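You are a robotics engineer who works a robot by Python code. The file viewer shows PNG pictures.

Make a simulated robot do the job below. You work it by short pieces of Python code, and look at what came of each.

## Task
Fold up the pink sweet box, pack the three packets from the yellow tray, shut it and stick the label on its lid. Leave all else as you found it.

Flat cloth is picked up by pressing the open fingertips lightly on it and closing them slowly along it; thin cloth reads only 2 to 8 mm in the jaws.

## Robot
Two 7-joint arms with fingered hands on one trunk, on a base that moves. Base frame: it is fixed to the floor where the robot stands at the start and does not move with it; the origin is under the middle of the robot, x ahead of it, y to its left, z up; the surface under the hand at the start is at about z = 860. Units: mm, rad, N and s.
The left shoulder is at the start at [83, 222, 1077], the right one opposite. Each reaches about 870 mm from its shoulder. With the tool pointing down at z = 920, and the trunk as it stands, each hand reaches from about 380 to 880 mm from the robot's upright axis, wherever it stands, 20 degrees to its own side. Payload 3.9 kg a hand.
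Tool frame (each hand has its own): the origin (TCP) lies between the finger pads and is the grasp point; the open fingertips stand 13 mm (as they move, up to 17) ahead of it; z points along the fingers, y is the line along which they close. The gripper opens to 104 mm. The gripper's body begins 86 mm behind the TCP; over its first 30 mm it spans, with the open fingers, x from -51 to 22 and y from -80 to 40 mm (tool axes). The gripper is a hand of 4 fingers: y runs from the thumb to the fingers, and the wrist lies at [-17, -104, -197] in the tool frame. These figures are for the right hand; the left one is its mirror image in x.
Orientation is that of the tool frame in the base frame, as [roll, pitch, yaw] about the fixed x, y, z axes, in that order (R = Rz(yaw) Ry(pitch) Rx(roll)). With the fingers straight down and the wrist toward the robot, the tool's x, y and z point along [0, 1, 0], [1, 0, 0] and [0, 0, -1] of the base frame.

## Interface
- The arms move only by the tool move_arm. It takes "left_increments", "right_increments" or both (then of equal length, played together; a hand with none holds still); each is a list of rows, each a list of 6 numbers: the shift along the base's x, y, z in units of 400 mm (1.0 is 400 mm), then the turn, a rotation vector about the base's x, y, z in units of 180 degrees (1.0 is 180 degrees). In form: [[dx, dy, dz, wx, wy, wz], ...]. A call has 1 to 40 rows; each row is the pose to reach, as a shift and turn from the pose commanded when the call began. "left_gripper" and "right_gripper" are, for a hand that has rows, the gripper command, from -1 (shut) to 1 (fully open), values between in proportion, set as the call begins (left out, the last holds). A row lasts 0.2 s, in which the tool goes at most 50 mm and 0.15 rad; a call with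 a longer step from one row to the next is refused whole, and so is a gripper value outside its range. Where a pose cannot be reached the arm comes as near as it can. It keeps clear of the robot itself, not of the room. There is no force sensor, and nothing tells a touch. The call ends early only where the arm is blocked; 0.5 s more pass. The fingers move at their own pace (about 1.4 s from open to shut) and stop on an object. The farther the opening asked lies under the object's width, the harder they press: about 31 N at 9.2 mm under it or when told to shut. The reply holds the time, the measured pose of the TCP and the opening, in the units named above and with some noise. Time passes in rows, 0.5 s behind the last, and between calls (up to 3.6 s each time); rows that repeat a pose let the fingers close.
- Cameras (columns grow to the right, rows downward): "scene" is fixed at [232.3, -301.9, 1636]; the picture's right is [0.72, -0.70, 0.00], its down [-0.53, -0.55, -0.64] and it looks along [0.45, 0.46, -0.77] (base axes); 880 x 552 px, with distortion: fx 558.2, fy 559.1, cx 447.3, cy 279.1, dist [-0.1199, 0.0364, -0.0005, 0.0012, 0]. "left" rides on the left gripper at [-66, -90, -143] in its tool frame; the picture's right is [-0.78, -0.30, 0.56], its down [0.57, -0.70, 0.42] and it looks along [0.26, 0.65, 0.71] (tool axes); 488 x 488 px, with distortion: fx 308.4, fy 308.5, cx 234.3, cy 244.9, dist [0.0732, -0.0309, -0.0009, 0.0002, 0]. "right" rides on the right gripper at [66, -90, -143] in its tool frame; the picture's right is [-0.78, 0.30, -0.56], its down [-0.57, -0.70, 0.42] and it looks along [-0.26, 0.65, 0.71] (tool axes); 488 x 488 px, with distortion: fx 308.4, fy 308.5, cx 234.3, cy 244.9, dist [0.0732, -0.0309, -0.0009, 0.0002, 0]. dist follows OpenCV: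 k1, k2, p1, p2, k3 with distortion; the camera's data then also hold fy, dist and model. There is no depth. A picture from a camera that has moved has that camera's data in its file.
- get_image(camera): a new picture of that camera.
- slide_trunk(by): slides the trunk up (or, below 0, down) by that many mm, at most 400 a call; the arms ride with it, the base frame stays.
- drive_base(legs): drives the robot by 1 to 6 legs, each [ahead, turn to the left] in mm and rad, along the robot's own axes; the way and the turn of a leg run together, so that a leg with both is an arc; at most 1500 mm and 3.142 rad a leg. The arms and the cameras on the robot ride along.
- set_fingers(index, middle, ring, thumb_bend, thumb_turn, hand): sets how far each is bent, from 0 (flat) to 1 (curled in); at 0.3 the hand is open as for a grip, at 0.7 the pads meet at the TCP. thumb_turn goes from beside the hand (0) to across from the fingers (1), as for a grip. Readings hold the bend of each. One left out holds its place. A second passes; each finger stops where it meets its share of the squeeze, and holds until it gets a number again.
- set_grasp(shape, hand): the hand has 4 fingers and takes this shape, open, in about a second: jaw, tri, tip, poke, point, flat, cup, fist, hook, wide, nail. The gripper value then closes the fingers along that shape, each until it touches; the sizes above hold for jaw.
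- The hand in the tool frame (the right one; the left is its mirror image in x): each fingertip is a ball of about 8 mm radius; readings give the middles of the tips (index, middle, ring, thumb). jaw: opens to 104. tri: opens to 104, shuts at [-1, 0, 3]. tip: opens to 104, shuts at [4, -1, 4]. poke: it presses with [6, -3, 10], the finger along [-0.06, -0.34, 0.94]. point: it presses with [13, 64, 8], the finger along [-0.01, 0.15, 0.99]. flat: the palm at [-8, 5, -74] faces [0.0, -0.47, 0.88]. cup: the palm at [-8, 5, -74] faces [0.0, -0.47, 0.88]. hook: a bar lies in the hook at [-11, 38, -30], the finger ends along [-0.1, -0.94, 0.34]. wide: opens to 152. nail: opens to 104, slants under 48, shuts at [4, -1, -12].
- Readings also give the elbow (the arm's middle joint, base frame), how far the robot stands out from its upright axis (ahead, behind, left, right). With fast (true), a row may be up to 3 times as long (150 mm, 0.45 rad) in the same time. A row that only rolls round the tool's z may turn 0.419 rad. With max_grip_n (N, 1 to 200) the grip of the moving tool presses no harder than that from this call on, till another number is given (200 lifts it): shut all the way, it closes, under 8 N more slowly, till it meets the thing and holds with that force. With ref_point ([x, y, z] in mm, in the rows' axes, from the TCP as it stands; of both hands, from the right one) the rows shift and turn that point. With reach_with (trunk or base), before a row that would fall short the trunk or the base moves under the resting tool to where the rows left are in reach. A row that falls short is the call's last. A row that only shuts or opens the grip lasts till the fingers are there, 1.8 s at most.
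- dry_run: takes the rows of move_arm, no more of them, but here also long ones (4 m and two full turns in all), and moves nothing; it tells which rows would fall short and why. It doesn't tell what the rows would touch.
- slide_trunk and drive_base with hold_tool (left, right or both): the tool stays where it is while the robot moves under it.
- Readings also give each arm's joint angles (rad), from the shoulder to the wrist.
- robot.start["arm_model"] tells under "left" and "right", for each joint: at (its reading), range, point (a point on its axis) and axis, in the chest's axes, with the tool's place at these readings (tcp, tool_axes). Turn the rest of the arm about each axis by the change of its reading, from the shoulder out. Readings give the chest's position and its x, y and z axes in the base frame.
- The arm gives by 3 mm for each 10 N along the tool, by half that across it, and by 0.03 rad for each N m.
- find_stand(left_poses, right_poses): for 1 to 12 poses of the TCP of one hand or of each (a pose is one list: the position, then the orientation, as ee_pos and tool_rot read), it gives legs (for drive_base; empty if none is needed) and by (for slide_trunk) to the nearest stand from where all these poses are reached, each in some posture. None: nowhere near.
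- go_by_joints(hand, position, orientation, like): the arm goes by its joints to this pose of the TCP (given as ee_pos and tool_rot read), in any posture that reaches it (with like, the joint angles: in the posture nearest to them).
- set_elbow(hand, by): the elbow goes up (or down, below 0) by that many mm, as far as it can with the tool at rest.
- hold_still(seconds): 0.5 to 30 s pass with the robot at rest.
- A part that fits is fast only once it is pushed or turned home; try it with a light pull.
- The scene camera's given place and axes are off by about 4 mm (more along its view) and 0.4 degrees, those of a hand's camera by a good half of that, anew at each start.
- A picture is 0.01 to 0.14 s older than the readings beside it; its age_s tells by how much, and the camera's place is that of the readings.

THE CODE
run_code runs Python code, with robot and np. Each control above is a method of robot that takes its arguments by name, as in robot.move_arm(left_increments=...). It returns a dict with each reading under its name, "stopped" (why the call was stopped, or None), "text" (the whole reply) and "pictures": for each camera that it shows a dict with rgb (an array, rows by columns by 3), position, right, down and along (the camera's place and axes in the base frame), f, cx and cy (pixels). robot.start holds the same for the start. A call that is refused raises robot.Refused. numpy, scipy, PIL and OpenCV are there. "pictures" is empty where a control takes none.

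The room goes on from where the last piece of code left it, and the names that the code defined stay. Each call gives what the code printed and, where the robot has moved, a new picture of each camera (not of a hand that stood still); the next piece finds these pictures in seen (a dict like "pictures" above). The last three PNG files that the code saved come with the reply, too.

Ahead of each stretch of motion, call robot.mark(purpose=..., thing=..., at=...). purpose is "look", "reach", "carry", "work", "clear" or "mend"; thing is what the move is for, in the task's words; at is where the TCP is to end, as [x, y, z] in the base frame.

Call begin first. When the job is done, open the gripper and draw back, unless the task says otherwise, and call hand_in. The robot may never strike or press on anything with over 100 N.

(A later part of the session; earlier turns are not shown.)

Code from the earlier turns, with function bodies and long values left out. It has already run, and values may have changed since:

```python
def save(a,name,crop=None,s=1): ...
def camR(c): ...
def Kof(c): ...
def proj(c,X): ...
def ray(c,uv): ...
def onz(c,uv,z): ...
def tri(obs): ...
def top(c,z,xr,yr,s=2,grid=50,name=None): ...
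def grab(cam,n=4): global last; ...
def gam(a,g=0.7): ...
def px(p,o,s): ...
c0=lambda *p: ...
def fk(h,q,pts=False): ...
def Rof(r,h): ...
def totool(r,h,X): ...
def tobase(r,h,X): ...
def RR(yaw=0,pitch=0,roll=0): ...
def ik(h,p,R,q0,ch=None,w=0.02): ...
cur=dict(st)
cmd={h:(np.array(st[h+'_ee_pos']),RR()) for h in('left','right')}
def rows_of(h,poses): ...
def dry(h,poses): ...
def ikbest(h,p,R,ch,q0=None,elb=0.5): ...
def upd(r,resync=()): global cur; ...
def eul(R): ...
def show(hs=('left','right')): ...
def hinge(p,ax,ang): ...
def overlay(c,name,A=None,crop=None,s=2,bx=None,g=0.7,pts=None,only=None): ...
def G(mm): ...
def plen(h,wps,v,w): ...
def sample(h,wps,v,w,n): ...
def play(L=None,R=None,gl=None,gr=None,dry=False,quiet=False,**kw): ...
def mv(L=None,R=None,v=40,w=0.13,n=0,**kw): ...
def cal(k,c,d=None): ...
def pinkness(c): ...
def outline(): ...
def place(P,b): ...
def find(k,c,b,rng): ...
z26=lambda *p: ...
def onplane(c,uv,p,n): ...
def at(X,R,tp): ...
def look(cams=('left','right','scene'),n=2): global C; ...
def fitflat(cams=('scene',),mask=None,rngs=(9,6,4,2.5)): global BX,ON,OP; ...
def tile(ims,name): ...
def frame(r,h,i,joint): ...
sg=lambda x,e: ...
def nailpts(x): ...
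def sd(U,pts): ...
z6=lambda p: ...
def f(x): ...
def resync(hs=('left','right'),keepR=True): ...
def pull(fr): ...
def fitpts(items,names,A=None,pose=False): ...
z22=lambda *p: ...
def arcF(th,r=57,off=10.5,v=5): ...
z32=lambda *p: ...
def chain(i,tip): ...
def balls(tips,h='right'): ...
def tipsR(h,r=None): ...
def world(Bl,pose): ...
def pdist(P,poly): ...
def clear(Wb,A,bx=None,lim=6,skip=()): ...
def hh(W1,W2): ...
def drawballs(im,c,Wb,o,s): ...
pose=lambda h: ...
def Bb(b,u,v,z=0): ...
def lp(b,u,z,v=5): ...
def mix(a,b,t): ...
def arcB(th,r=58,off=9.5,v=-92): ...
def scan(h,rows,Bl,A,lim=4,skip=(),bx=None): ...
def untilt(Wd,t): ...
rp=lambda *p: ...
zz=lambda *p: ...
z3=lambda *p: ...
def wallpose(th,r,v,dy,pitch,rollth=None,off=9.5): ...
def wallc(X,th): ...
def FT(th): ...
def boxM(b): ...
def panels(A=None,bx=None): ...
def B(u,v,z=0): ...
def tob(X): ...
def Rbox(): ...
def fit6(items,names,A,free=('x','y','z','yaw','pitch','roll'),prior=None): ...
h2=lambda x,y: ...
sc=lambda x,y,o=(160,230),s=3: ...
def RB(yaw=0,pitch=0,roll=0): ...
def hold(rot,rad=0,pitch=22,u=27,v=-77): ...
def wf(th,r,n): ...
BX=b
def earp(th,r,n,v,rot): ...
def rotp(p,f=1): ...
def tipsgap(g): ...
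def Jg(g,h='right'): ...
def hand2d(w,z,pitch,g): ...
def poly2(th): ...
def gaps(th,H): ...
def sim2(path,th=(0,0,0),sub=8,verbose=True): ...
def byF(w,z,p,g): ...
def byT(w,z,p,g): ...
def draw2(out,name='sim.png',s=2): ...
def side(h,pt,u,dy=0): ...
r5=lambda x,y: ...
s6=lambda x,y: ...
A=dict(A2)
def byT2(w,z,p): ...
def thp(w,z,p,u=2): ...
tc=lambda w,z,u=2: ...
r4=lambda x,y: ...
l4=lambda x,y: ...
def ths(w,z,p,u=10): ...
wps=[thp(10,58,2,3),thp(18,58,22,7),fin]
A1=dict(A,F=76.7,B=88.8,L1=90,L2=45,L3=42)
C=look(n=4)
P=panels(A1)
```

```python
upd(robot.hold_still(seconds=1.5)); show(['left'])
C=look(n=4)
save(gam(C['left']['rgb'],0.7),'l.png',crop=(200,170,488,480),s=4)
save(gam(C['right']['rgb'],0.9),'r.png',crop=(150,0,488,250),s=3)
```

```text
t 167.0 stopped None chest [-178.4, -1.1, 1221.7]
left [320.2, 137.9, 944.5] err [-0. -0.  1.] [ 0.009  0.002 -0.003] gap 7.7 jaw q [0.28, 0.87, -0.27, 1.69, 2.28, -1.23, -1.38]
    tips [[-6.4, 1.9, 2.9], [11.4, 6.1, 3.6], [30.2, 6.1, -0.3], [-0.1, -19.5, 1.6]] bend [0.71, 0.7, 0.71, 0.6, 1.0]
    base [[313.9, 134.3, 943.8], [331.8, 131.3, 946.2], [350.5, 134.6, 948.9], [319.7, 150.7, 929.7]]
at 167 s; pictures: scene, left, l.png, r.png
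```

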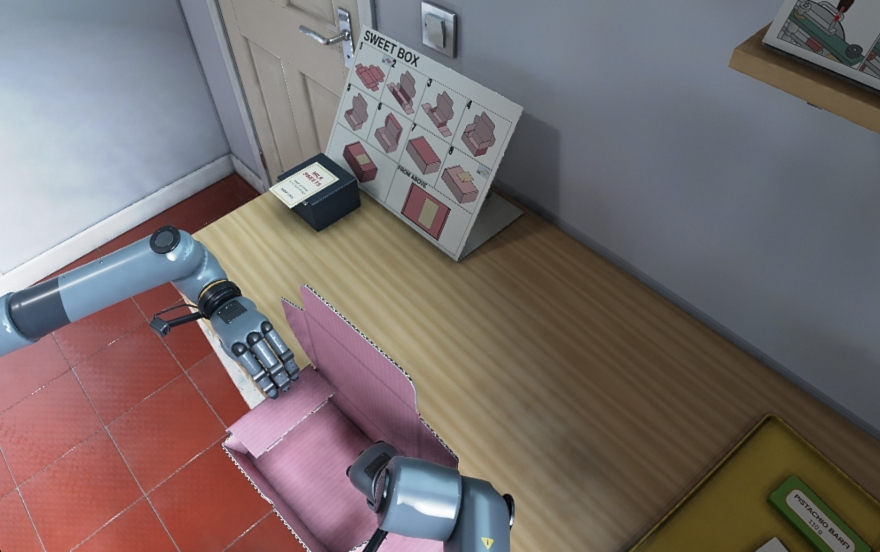

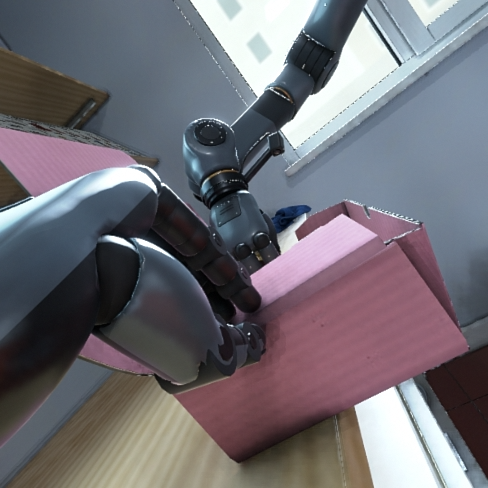

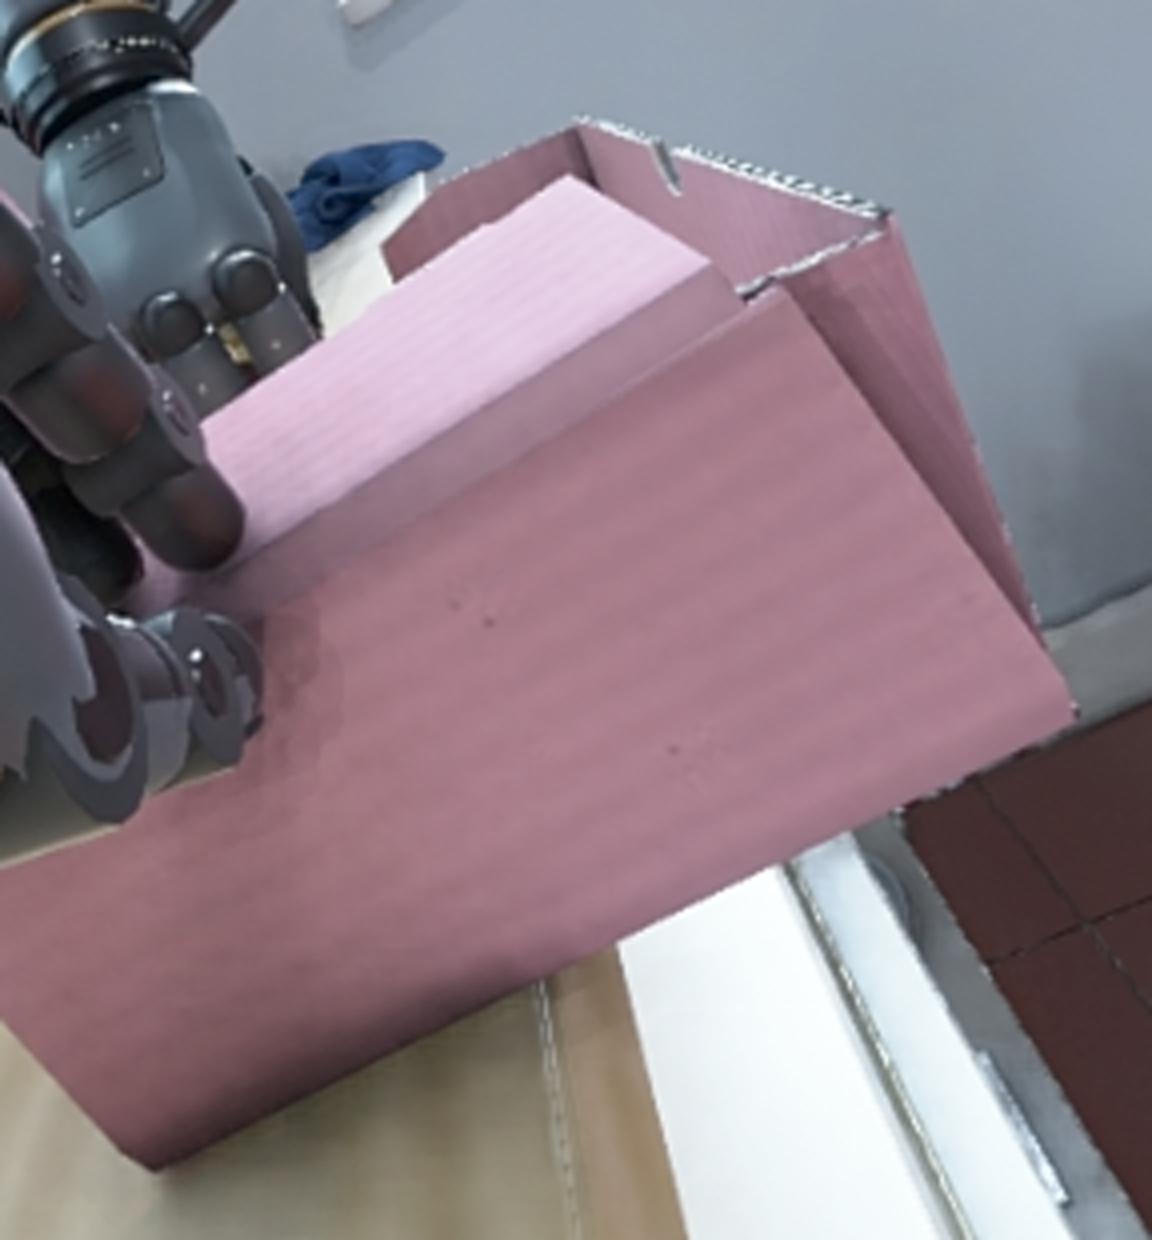

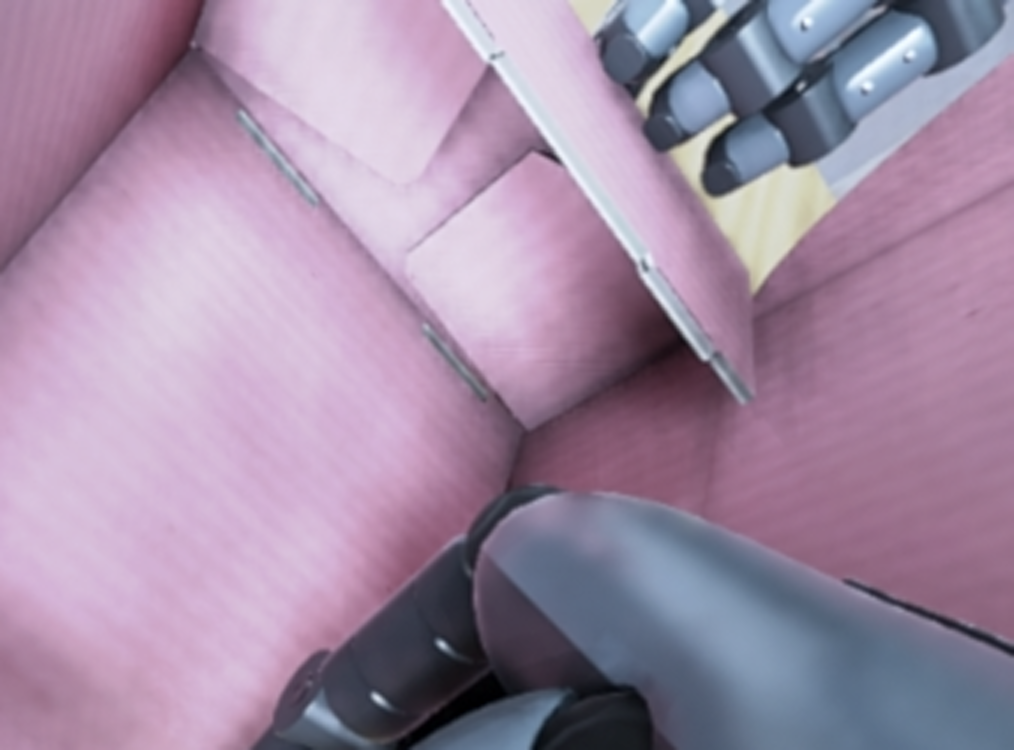

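```python
px=lambda x,y,c0,s:(c0[0]+(x+.5)/s-.5,c0[1]+(y+.5)/s-.5)
l=lambda x,y:px(x,y,(200,170),4); r_=lambda x,y:px(x,y,(150,0),3)
cl,cr=C['left'],C['right']
it=[(cl,'L1',0,l(1075,712)),(cl,'L1',1,l(780,291)),(cl,'L1',3,l(157,1170)),(cl,'L2',0,l(748,310)),(cl,'L2',1,l(708,258)),(cl,'L3',1,l(568,176)),(cl,'F',2,l(890,215)),(cl,'F',8,l(582,120)),
(cr,'L3',2,r_(748,400)),(cr,'F',1,r_(195,47))]
a,b=fit6(it,['F','L1','L2','L3'],A1,free=('x','y','z','yaw'))
tile([overlay(C['left'],None,a,s=3,bx=b,crop=(130,150,488,488),only=['F','FL','L1','L2','L3']),overlay(C['right'],None,a,bx=b,s=3,crop=(150,0,488,338),only=['F','FL','BL','L1','L2','L3','B'])],'a.png')
print(tob(tobase(cur,'left',cur['left_fingertips'])))
```

```text
{'F': 74.4, 'L1': 83.4, 'L2': 36.2, 'L3': 53.9} {'x': 313.1, 'y': 20.5, 'z': 861.8, 'yaw': 1.9, 'pitch': 0.0, 'roll': 0.0} res [0.2 2.1 1.4 1.  1.7 0.7 0.2 1.  1.7 4. ]
[[  3.6 116.8  80.8]
 [ 21.4 113.3  83.2]
 [ 40.2 115.9  85.9]
 [  9.9 132.9  66.7]]
at 167 s; pictures: none, as the robot has not moved
```

```python
tile([overlay(C['left'],None,a,s=3,bx=b,crop=(130,150,488,488),only=['F','FL','L1','L2','L3']),overlay(C['right'],None,a,bx=b,s=3,crop=(150,0,488,338),only=['F','FL','BL','L1','L2','L3','B'])],'a2.png')
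print(robot.dry_run(left_increments=[[0]*6])['text'])
```

```text
every row is in reach
left fingertips at the last pose, as now bent (base frame): [[314.0, 134.0, 944.0], [332.0, 131.0, 946.0], [351.0, 134.0, 948.0], [320.0, 150.0, 930.0]]
at 167 s; pictures: scene
```

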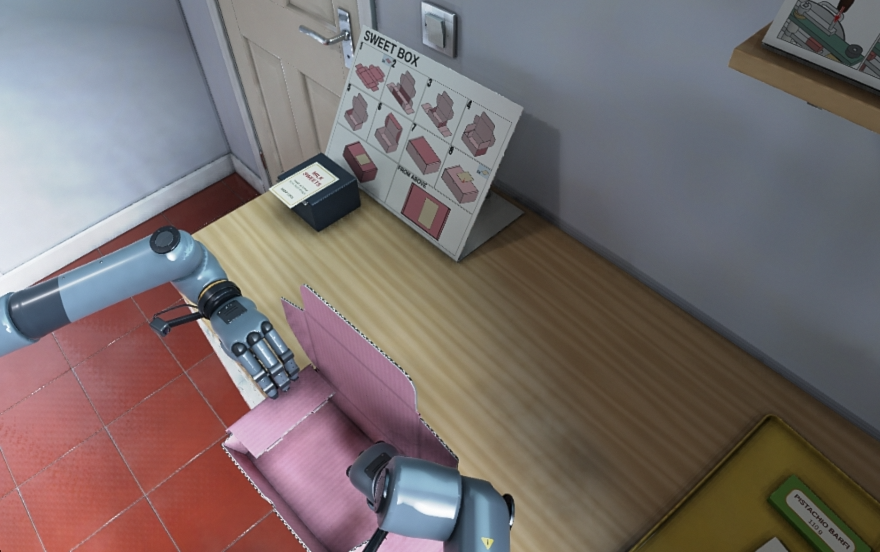

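```python
p0,R0_=cmd['left']
dv=Rbox()@np.array([0,-1,0.]);dz=np.array([0,0,-1.])
robot.mark(purpose='work',thing='pink sweet box (press the left top strip down)',at=[float(x) for x in p0+7*dv+10*dz])
play(L=[(p0+4*dv,R0_),(p0+7*dv+1*dz,R0_),(p0+7*dv+5*dz,R0_),(p0+7*dv+10*dz,R0_)])
print(tob(tobase(cur,'left',cur['left_fingertips'])))
C=look(n=4)
save(gam(C['left']['rgb'],0.7),'l.png',crop=(200,170,488,480),s=4)
save(gam(C['right']['rgb'],0.9),'r.png',crop=(150,0,488,250),s=3)
```

```text
t 168.3 stopped None chest [-179.6, -0.1, 1221.4]
left [321.3, 132.2, 941.6] err [0.9 1.3 8.1] [ 0.004 -0.003 -0.003] gap 7.7 jaw q [0.28, 0.85, -0.28, 1.68, 2.27, -1.22, -1.39]
    tips [[-6.4, 4.2, 4.0], [11.0, 8.2, 4.8], [30.2, 6.1, -0.3], [0.9, -16.2, 0.5]] bend [0.7, 0.7, 0.71, 0.61, 1.0]
    base [[315.1, 126.2, 941.7], [332.5, 123.3, 944.0], [351.6, 128.9, 946.2], [321.9, 143.4, 929.8]]
[[  4.5 108.6  78.7]
 [ 21.9 105.2  81. ]
 [ 41.1 110.2  83.2]
 [ 11.9 125.6  66.8]]
at 168 s; pictures: scene, left, l.png, r.png
```

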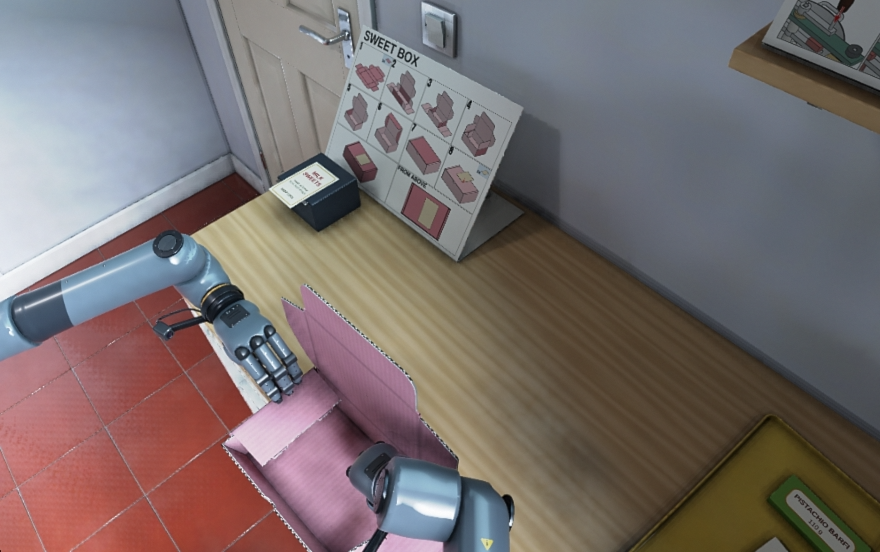

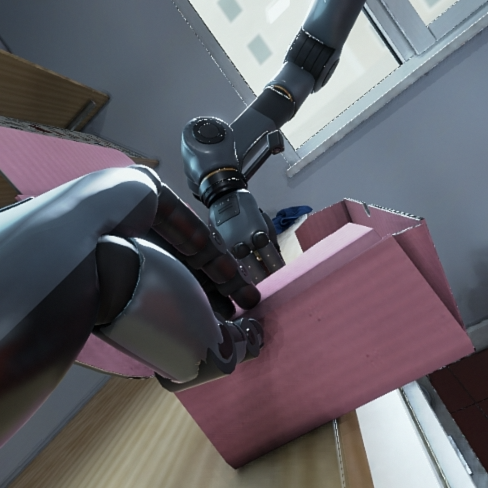

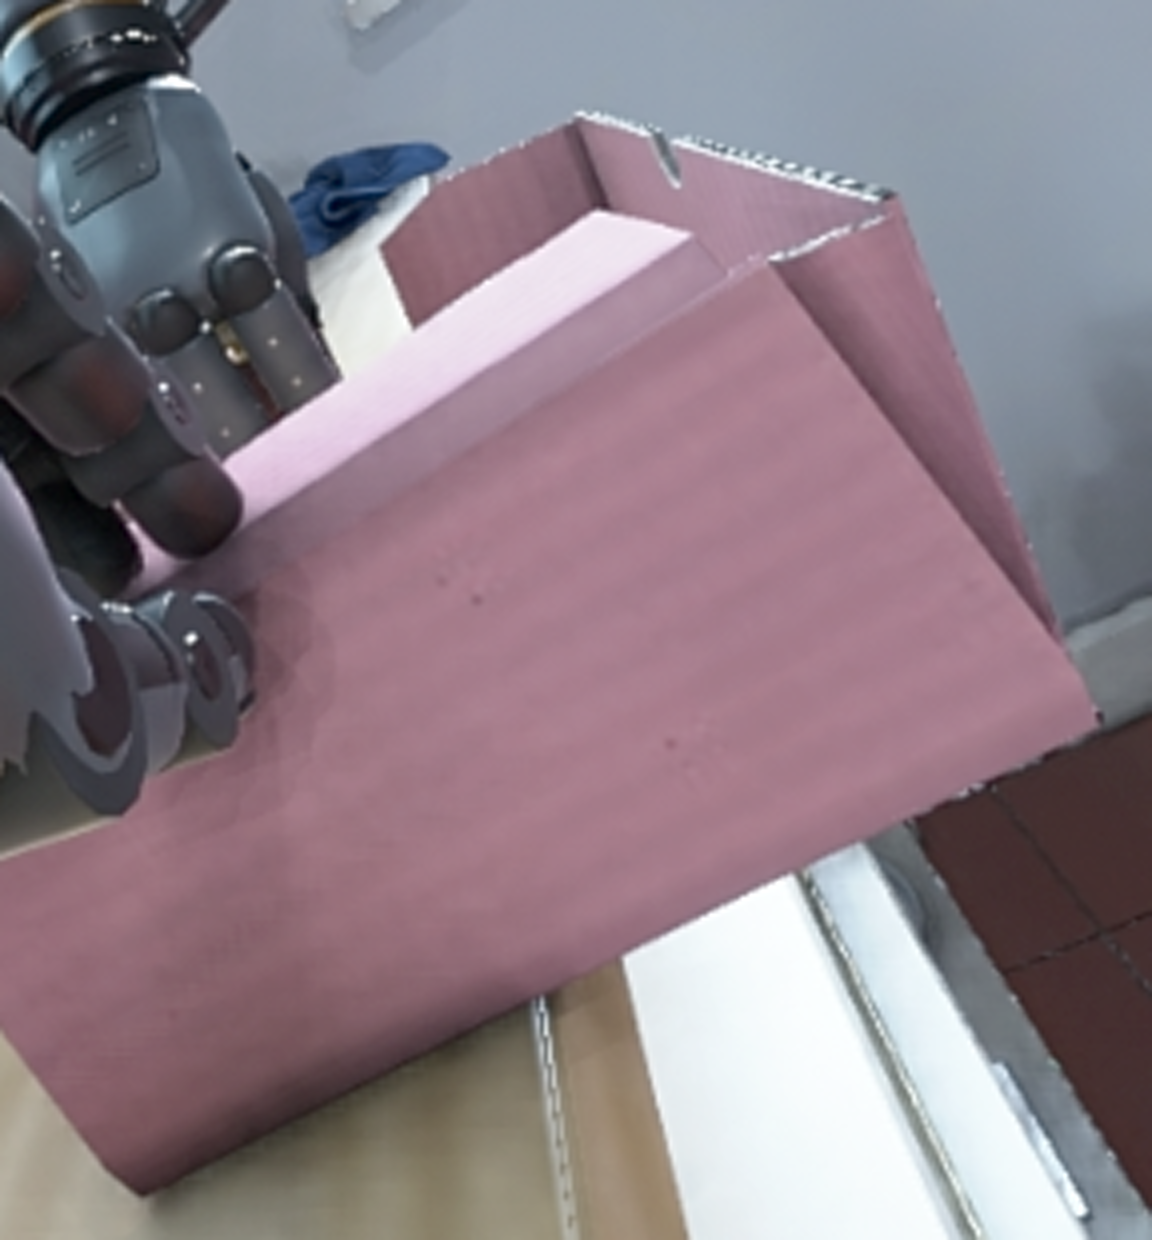

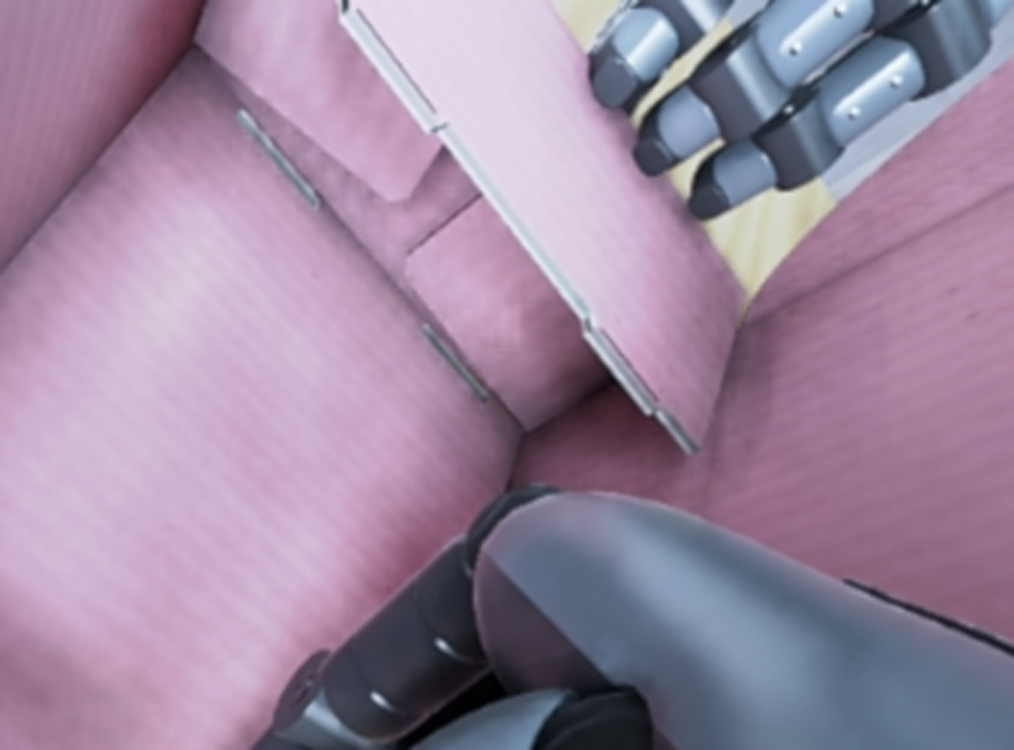

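```python
cl,cr=C['left'],C['right']
it=[(cl,'L1',0,l(1098,716)),(cl,'L1',1,l(768,261)),(cl,'L1',3,l(147,1196)),(cl,'L2',0,l(730,277)),(cl,'L2',1,l(692,234)),(cl,'L3',1,l(598,210)),(cl,'F',2,l(895,197)),(cl,'F',8,l(580,115)),
(cr,'L3',2,r_(695,450)),(cr,'F',1,r_(196,47))]
a,b=fit6(it,['F','L1','L2','L3'],A1,free=('x','y','z','yaw'))
overlay(C['left'],'o1.png',a,s=4,bx=b,crop=(250,170,488,400),only=['F','FL','L1','L2','L3'])
overlay(C['right'],'o2.png',a,bx=b,s=3,crop=(150,0,488,250),only=['F','FL','BL','L1','L2','L3','B'])
overlay(C['scene'],'o3.png',a,bx=b,s=6,crop=(200,340,370,500),only=['F','FL','BL','L1','L2','L3','B'])
```

```text
{'F': 75.1, 'L1': 90.0, 'L2': 34.8, 'L3': 58.9} {'x': 314.2, 'y': 19.6, 'z': 860.9, 'yaw': 2.0, 'pitch': 0.0, 'roll': 0.0} res [0.8 3.4 1.4 0.4 1.  0.6 0.1 0.8 0.5 2.6]
at 168 s; pictures: o1.png, o2.png, o3.png
```

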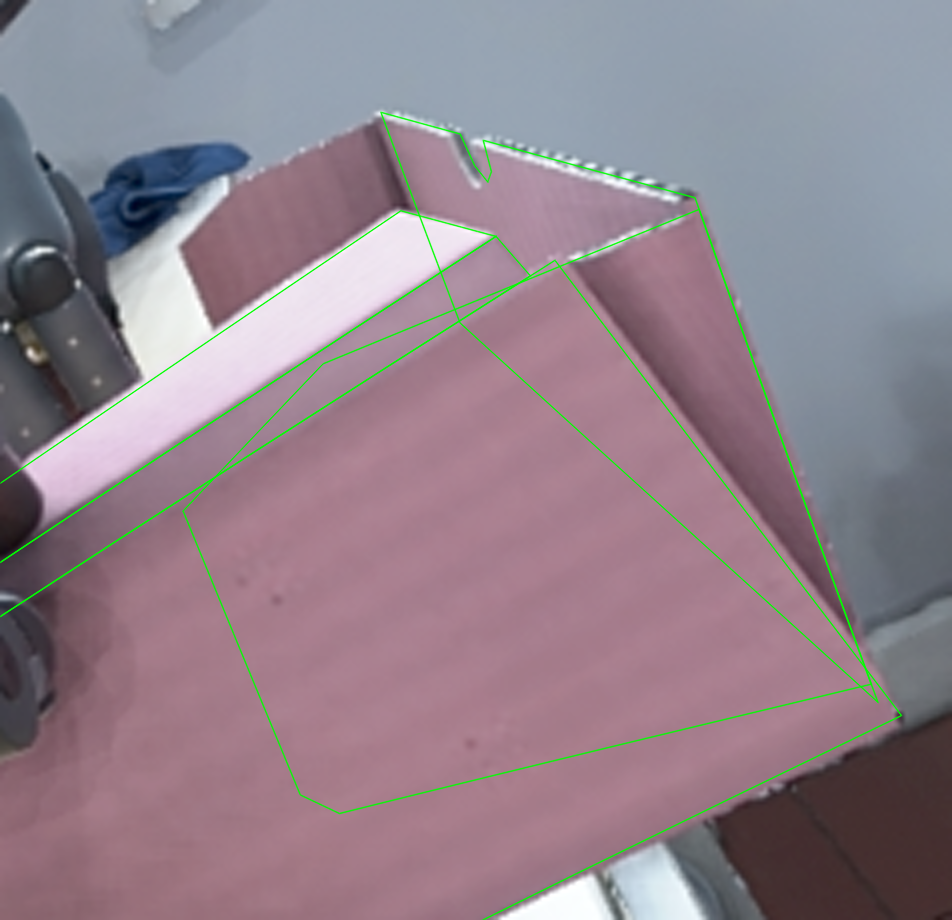

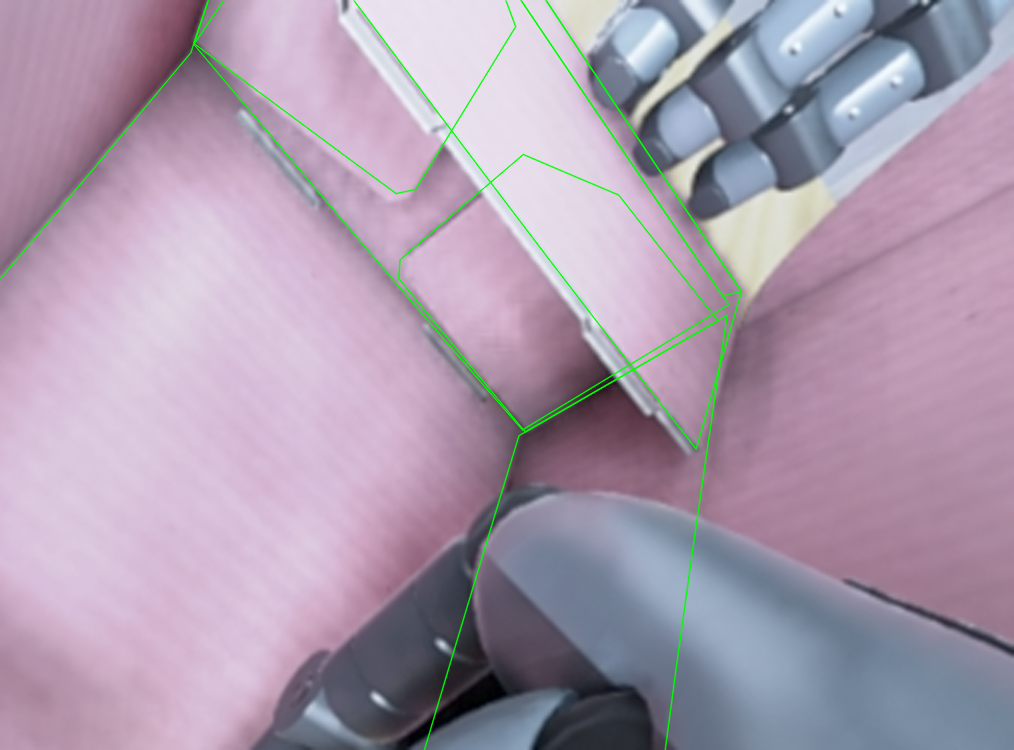

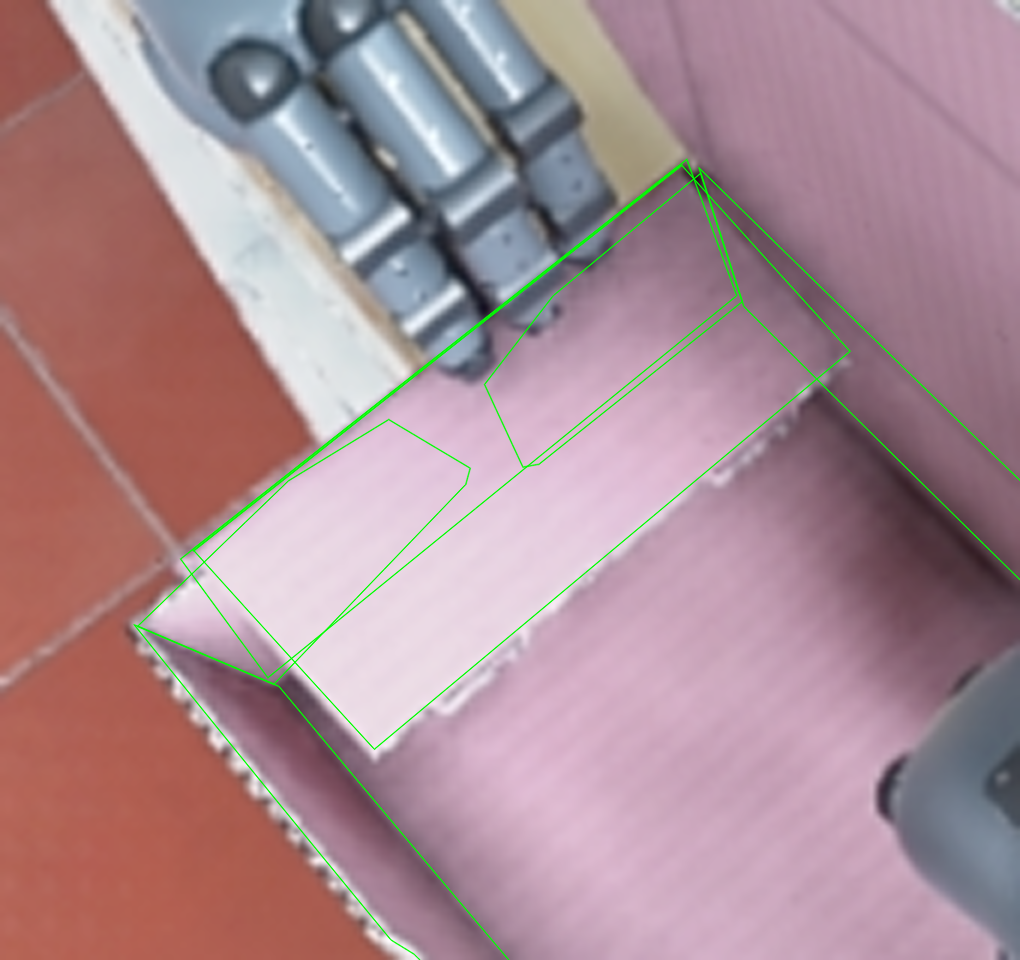

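```python
BX.update(x=313.8,y=18.5,z=862.3,yaw=1.85)
pr,Rr=pose('right'); print(tob(pr))
Rn=RB(85,0,0)
wr=[(pr+[0,0,25],Rr),(pr+[-4,3,80],Rr),(B(-40,-40,108),RB(86,-4,-3)),(B(-122,55,98),Rn),(B(-139,76,62),Rn),(B(-128,78,58),Rn),(B(-117,78,58),Rn)]
mv(R=wr,dry=True)
```

```text
[[ 28.1 -95.9  14.9]]
every row is in reach
at 168 s; pictures: scene
```

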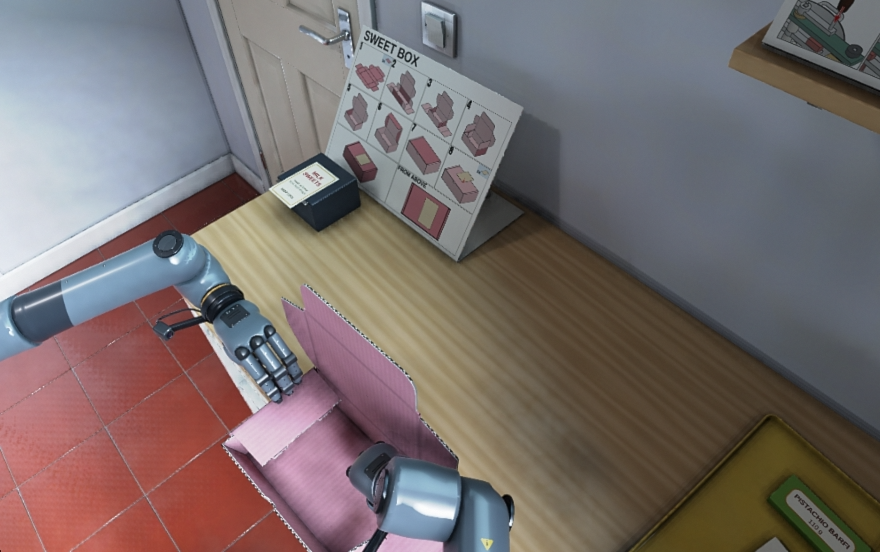

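```python
A.update(F=75,B=88.5,L1=90,L2=35,L3=59,FL=90,BL=90,FR=79,BR=100)
rows=sample('right',wr,40,.13,14)
scan('right',rows,Jg(24),A,lim=8)
WL=world(Jg(8,'left'),pose('left'))
print([hh(world(Jg(24),p),WL) for p in rows[6:]])
print(set(Jg(24)[1].tolist()))
ch=np.array(cur['chest position']);q=cur['right_joint angles']
for p in wr:
    q,e1,e2,m=ikbest('right',p[0],p[1],ch,q);print(q.round(2),round(e1,1),round(m,2))
```

```text
right 0 {'B': ('ring2', 5.8), 'lid': ('palm', 7.5), 'BR': ('thumbT', 4.2)}
right 1 {'B': ('ring2', 6.6), 'lid': ('ring2', 6.7), 'BR': ('thumbT', 3.7)}
right 12 {'F': ('ring2', 4.4)}
right 13 {'F': ('ringT', -4.1), 'FL': ('ring2', -5.3), 'L1': ('ring2', 1.5), 'L2': ('ring1', 1.4), 'L3': ('ring1', 1.4)}
[('ring1', 'middle1', 83.9), ('ring1', 'index2', 73.2), ('ring1', 'index2', 64.9), ('ring1', 'index1', 63.2), ('ring1', 'index1', 68.2), ('ring1', 'index1', 75.8), ('palm', 'index0', 83.6), ('palm', 'index1', 61.8)]
{'ringT', 'thumb1', 'middle1', 'ring0', 'thumbT', 'ring1', 'ring2', 'middle0', 'flange', 'index2', 'thumb0', 'middleT', 'middle2', 'index0', 'thumb2', 'cam', 'indexT', 'palm', 'wrist', 'index1'}
[ 1.05  1.01 -1.23  1.59 -1.42  0.91  2.2 ] 0.0 0.8
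[ 1.26  1.1  -1.38  1.67 -1.28  0.89  2.24] 0.0 0.76
[ 1.52  1.11 -1.69  1.86 -1.11  0.68  2.37] 0.0 0.63
[ 1.96  0.82 -2.16  2.04 -0.72  0.19  2.39] 0.0 0.41
[ 1.97  0.66 -2.24  2.06 -0.45  0.01  2.16] 0.0 0.32
[ 1.94  0.66 -2.24  2.02 -0.41  0.02  2.11] 0.0 0.33
[ 1.92  0.66 -2.22  1.98 -0.46  0.06  2.14] 0.0 0.35
at 168 s; pictures: none, as the robot has not moved
```

```python
Rn=RB(85,0,-14); TR=tipsgap(24)[2]
rg=lambda u,v,z:at(B(u,v,z),Rn,TR)
wr=[(pr+[0,0,25],Rr),(pr+[-4,3,80],Rr),(B(-40,-40,108),RB(86,-4,-10)),rg(-96,75,104),rg(-110,92,62),rg(-98,93,56),rg(-86,93,56)]
mv(R=wr,dry=True)
rows=sample('right',wr,40,.13,14)
scan('right',rows,Jg(24),A,lim=8)
scan('right',rows[-1:],Jg(24),dict(A,F=87,L2=90,L3=50),lim=10)
q=cur['right_joint angles']
for p in wr:
    q,e1,e2,m=ikbest('right',p[0],p[1],ch,q);print(q.round(2),round(e1,1),round(m,2))
```

```text
every row is in reach
Traceback (most recent call last):
  File "code52", line 4, in scan
    Wd=world(Bl,p);c=clear(Wd,A,bx,lim,skip);S=Wd[0];m=(S[:,1]-S[:,3]<-310)&(S[:,0]+S[:,3]>400)
                     ~~~~~^^^^^^^^^^^^^^^^^^
  File "code45", line 41, in clear
    for n,p in panels(A,bx).items():
               ~~~~~~^^^^^^
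  File "code74", line 5, in panels
    M,t=boxM(bx or BX);o=_panels(A,Z0)
                         ~~~~~~~^^^^^^
  File "code10", line 19, in panels
    add('lid',TLd,[(x0,-WL),(x0,WL),(x0+LL,WL),(x0+LL,-WL)])
                       ^^^
TypeError: bad operand type for unary -: 'tuple'
at 168 s; pictures: scene
```

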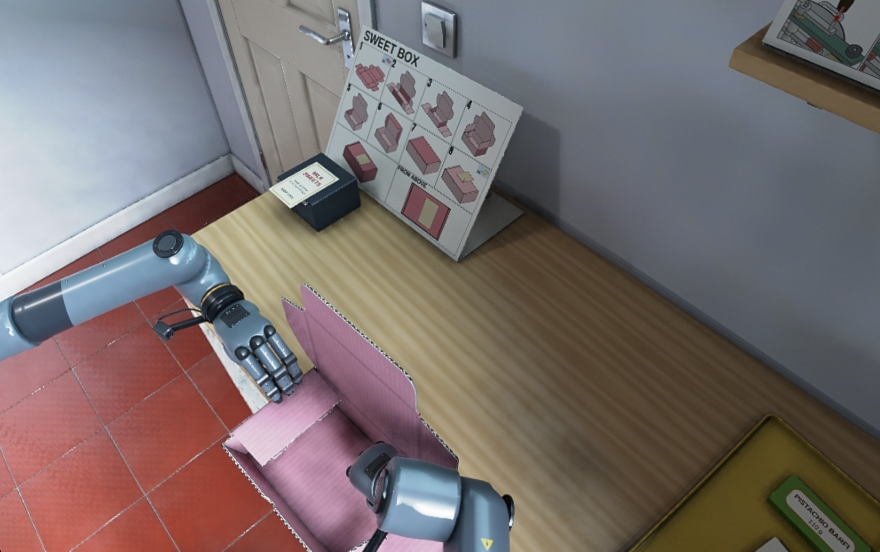

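```python
WL=102.816
scan('right',rows,Jg(24),A,lim=8)
scan('right',rows[-1:],Jg(24),dict(A,F=87,L2=90,L3=50),lim=10)
q=cur['right_joint angles']
for p in wr:
    q,e1,e2,m=ikbest('right',p[0],p[1],ch,q);print(q.round(2),round(e1,1),round(m,2))
```

```text
right 0 {'B': ('ring2', 5.7), 'lid': ('palm', 7.5), 'BR': ('thumbT', 4.2)}
right 1 {'B': ('ring2', 6.7), 'lid': ('ring2', 6.7), 'BR': ('thumbT', 3.6)}
right 13 {'F': ('ringT', -6.2), 'FL': ('ring2', -3.8), 'L1': ('ring2', 6.2), 'L2': ('ring1', 7.8), 'L3': ('ring1', 7.7)}
right 0 {'F': ('ring2', 0.2), 'FL': ('ring2', 1.8), 'L1': ('ring2', 6.2), 'L2': ('ring2', 6.7), 'L3': ('ring2', 6.3)}
[ 1.05  1.01 -1.23  1.59 -1.42  0.91  2.2 ] 0.0 0.8
[ 1.26  1.1  -1.38  1.67 -1.28  0.89  2.24] 0.0 0.76
[ 1.58  1.14 -1.74  1.94 -1.26  0.58  2.47] 0.0 0.53
[ 0.44  0.42 -0.64  2.16 -2.34  1.45  2.64] 0.0 0.36
[ 0.3   0.35 -0.69  2.13 -2.48  1.4   2.57] 0.0 0.38
[ 0.32  0.34 -0.68  2.09 -2.47  1.38  2.54] 0.0 0.4
[ 0.35  0.34 -0.67  2.05 -2.44  1.37  2.53] 0.0 0.42
at 168 s; pictures: none, as the robot has not moved
```

```python
robot.mark(purpose='work',thing='pink sweet box (hold the left wall and strip down)',at=[float(x) for x in p0+13*dv+15*dz])
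pc,Rc_=cmd['right']
play(L=[(p0+9*dv+13*dz,R0_),(p0+13*dv+15*dz,R0_),(p0+13*dv+15*dz,R0_)],R=[(pc,Rc_),(pc,Rc_),(pr+[0,0,.5],Rr)])
print(tob(tobase(cur,'left',cur['left_fingertips'])))
robot.mark(purpose='reach',thing='pink sweet box (front wall)',at=[float(x) for x in wr[4][0]])
mv(R=wr[:5],gr=24,v=40)
C=look(n=3)
overlay(C['left'],'o1.png',A,s=3,crop=(150,130,488,488),only=['F','L1','L2','L3'])
overlay(C['scene'],'o3.png',A,s=4,crop=(180,270,480,552),only=['F','L1','L3','B','lid','BR','FR'])
```

```text
t 170.0 stopped None chest [-179.3, 1.1, 1221.1]
left [321.9, 129.5, 939.9] err [ 1.3  4.6 11.4] [-0.    -0.004 -0.002] gap 8.1 jaw q [0.28, 0.84, -0.28, 1.68, 2.26, -1.22, -1.39]
    tips [[-6.9, 4.2, 4.1], [11.0, 8.2, 4.8], [30.2, 6.1, -0.3], [0.1, -16.2, 1.6]] bend [0.7, 0.7, 0.71, 0.62, 1.0]
    base [[315.2, 123.4, 939.9], [333.1, 120.6, 942.3], [352.2, 126.2, 944.5], [321.8, 139.8, 927.3]]
right [351.5, -78.1, 884.2] err [ 6.5 -1.7  6.5] [ 0.005 -0.018 -0.001] gap 0.0 jaw q [0.93, 0.96, -1.12, 1.55, -1.51, 0.94, 2.18]
    tips [[6.7, 6.6, 4.2], [-10.9, 3.6, 2.9], [-29.0, -1.5, -1.8], [1.2, -8.7, 1.7]] bend [0.7, 0.71, 0.72, 0.7, 1.0]
    base [[345.7, -72.0, 878.3], [362.8, -75.2, 882.4], [379.9, -80.0, 890.3], [350.2, -86.9, 883.5]]
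[[  4.8 104.8  77.6]
 [ 22.6 101.4  80. ]
 [ 41.8 106.5  82.2]
 [ 11.9 121.   65. ]]
t 172.8 stopped None chest [-179.5, -0.1, 1221.8]
right [172.8, 87.7, 924.7] err [ 3.3 -0.8  7.4] [ 0.003 -0.024  0.004] gap 24.7 jaw q [0.83, 0.7, -1.05, 2.13, -2.25, 1.06, 3.0]
    tips [[9.2, 19.4, 3.0], [-10.9, 19.4, 4.3], [-30.6, 20.4, -0.5], [0.2, -21.4, 2.7]] bend [0.61, 0.61, 0.61, 0.6, 1.0]
    base [[165.7, 107.5, 919.5], [185.4, 106.5, 923.5], [203.2, 106.5, 933.4], [172.2, 66.3, 921.9]]
at 173 s; pictures: scene, right, left, o1.png, o3.png
```

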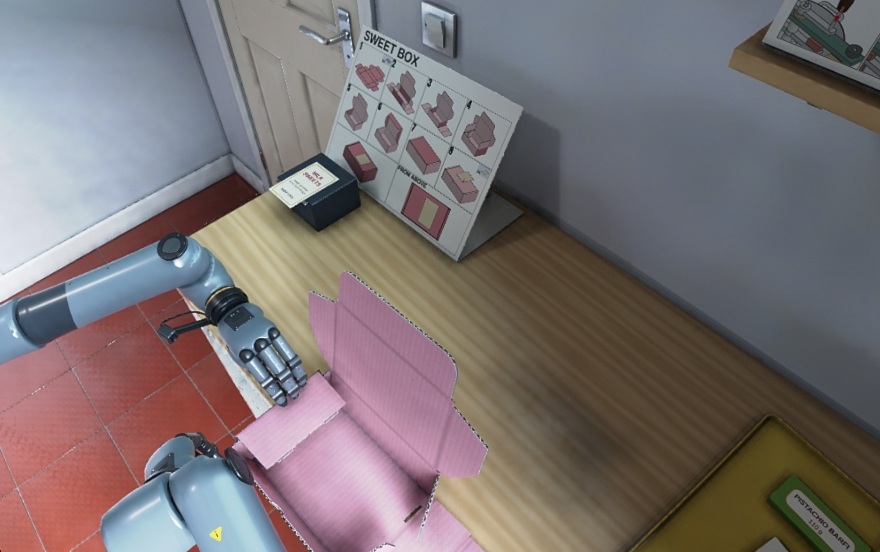

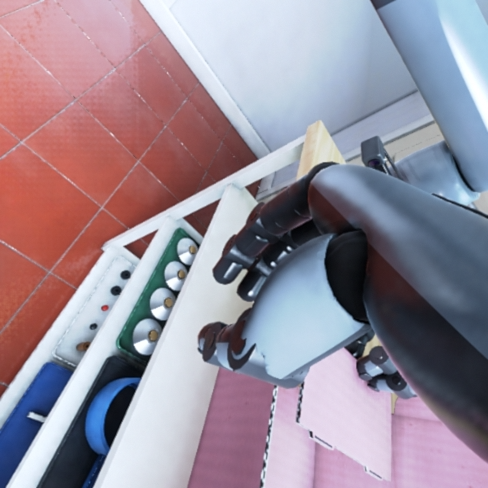

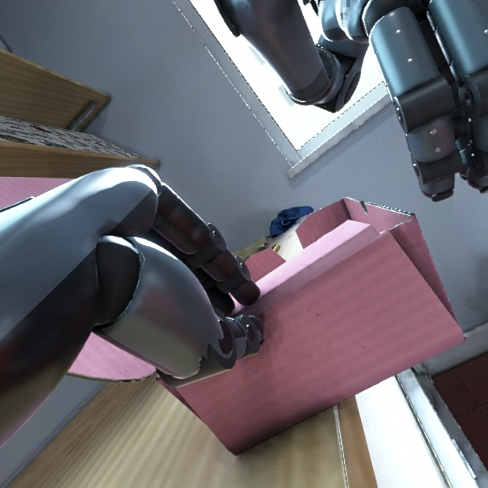

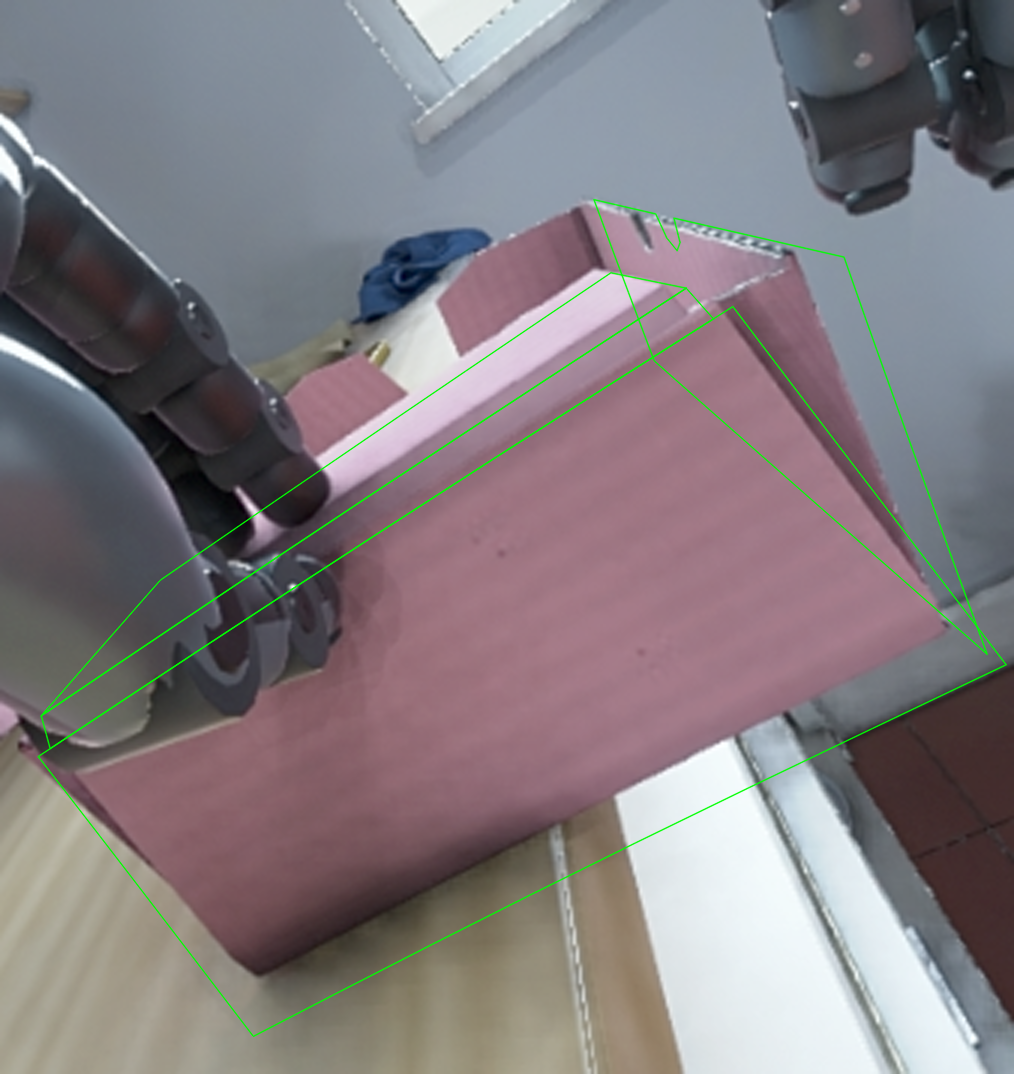

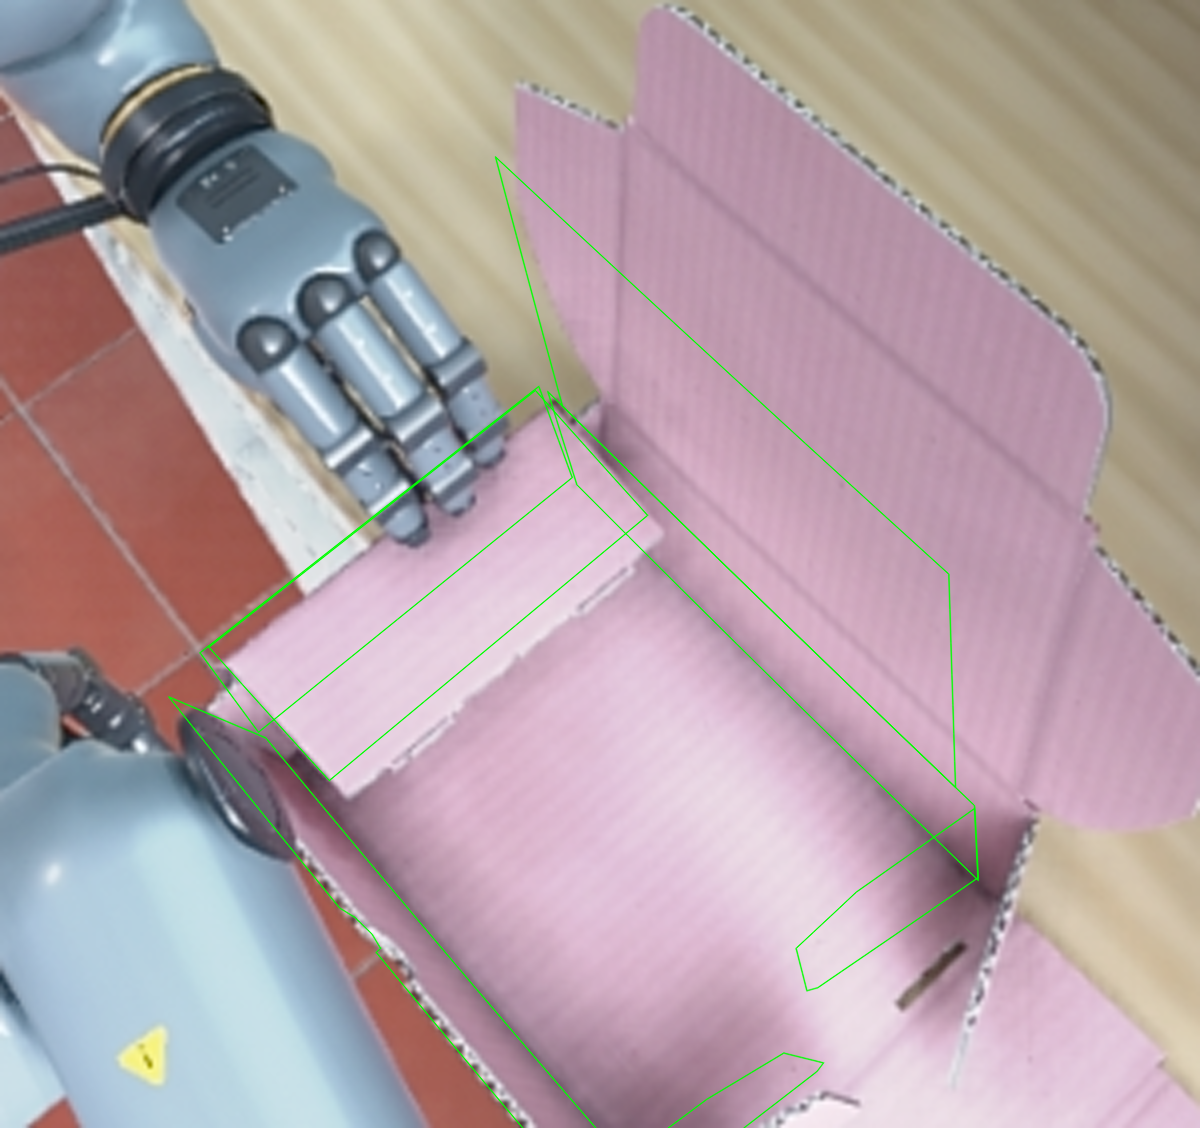

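```python
resync(['right'],keepR=False); show()
C=look(n=4)
save(gam(C['left']['rgb'],0.7),'l.png',crop=(140,170,488,480),s=3.5)
save(gam(C['right']['rgb'],0.9),'r.png',crop=(170,320,488,488),s=4)
save(gam(C['scene']['rgb'],0.8),'s.png',crop=(220,260,500,552),s=4)
```

```text
resync right [175.2  87.7 923.4] [172.8, 87.7, 924.7]
t 172.8 stopped None chest [-179.5, -0.1, 1221.8]
left [323.6, 124.2, 940.2] err [ 3.  -0.7 11.7] [-0.004 -0.005  0.001] gap 6.4 jaw q [0.29, 0.83, -0.29, 1.67, 2.26, -1.21, -1.39]
    tips [[-6.9, 6.7, 4.3], [10.8, 10.2, 4.9], [30.2, 6.1, -0.3], [-1.4, -15.7, 1.8]] bend [0.68, 0.67, 0.71, 0.63, 1.0]
    base [[316.9, 116.2, 941.9], [334.7, 113.9, 944.0], [353.9, 121.1, 944.9], [322.0, 133.9, 927.8]]
right [172.8, 87.7, 924.7] err [-2.4 -0.   1.3] [0. 0. 0.] gap 24.7 jaw q [0.83, 0.7, -1.05, 2.13, -2.25, 1.06, 3.0]
    tips [[9.2, 19.4, 3.0], [-10.9, 19.4, 4.3], [-30.6, 20.4, -0.5], [0.2, -21.4, 2.7]] bend [0.61, 0.61, 0.61, 0.6, 1.0]
    base [[165.7, 107.5, 919.5], [185.4, 106.5, 923.5], [203.2, 106.5, 933.4], [172.2, 66.3, 921.9]]
at 173 s; pictures: scene, l.png, r.png, s.png
```

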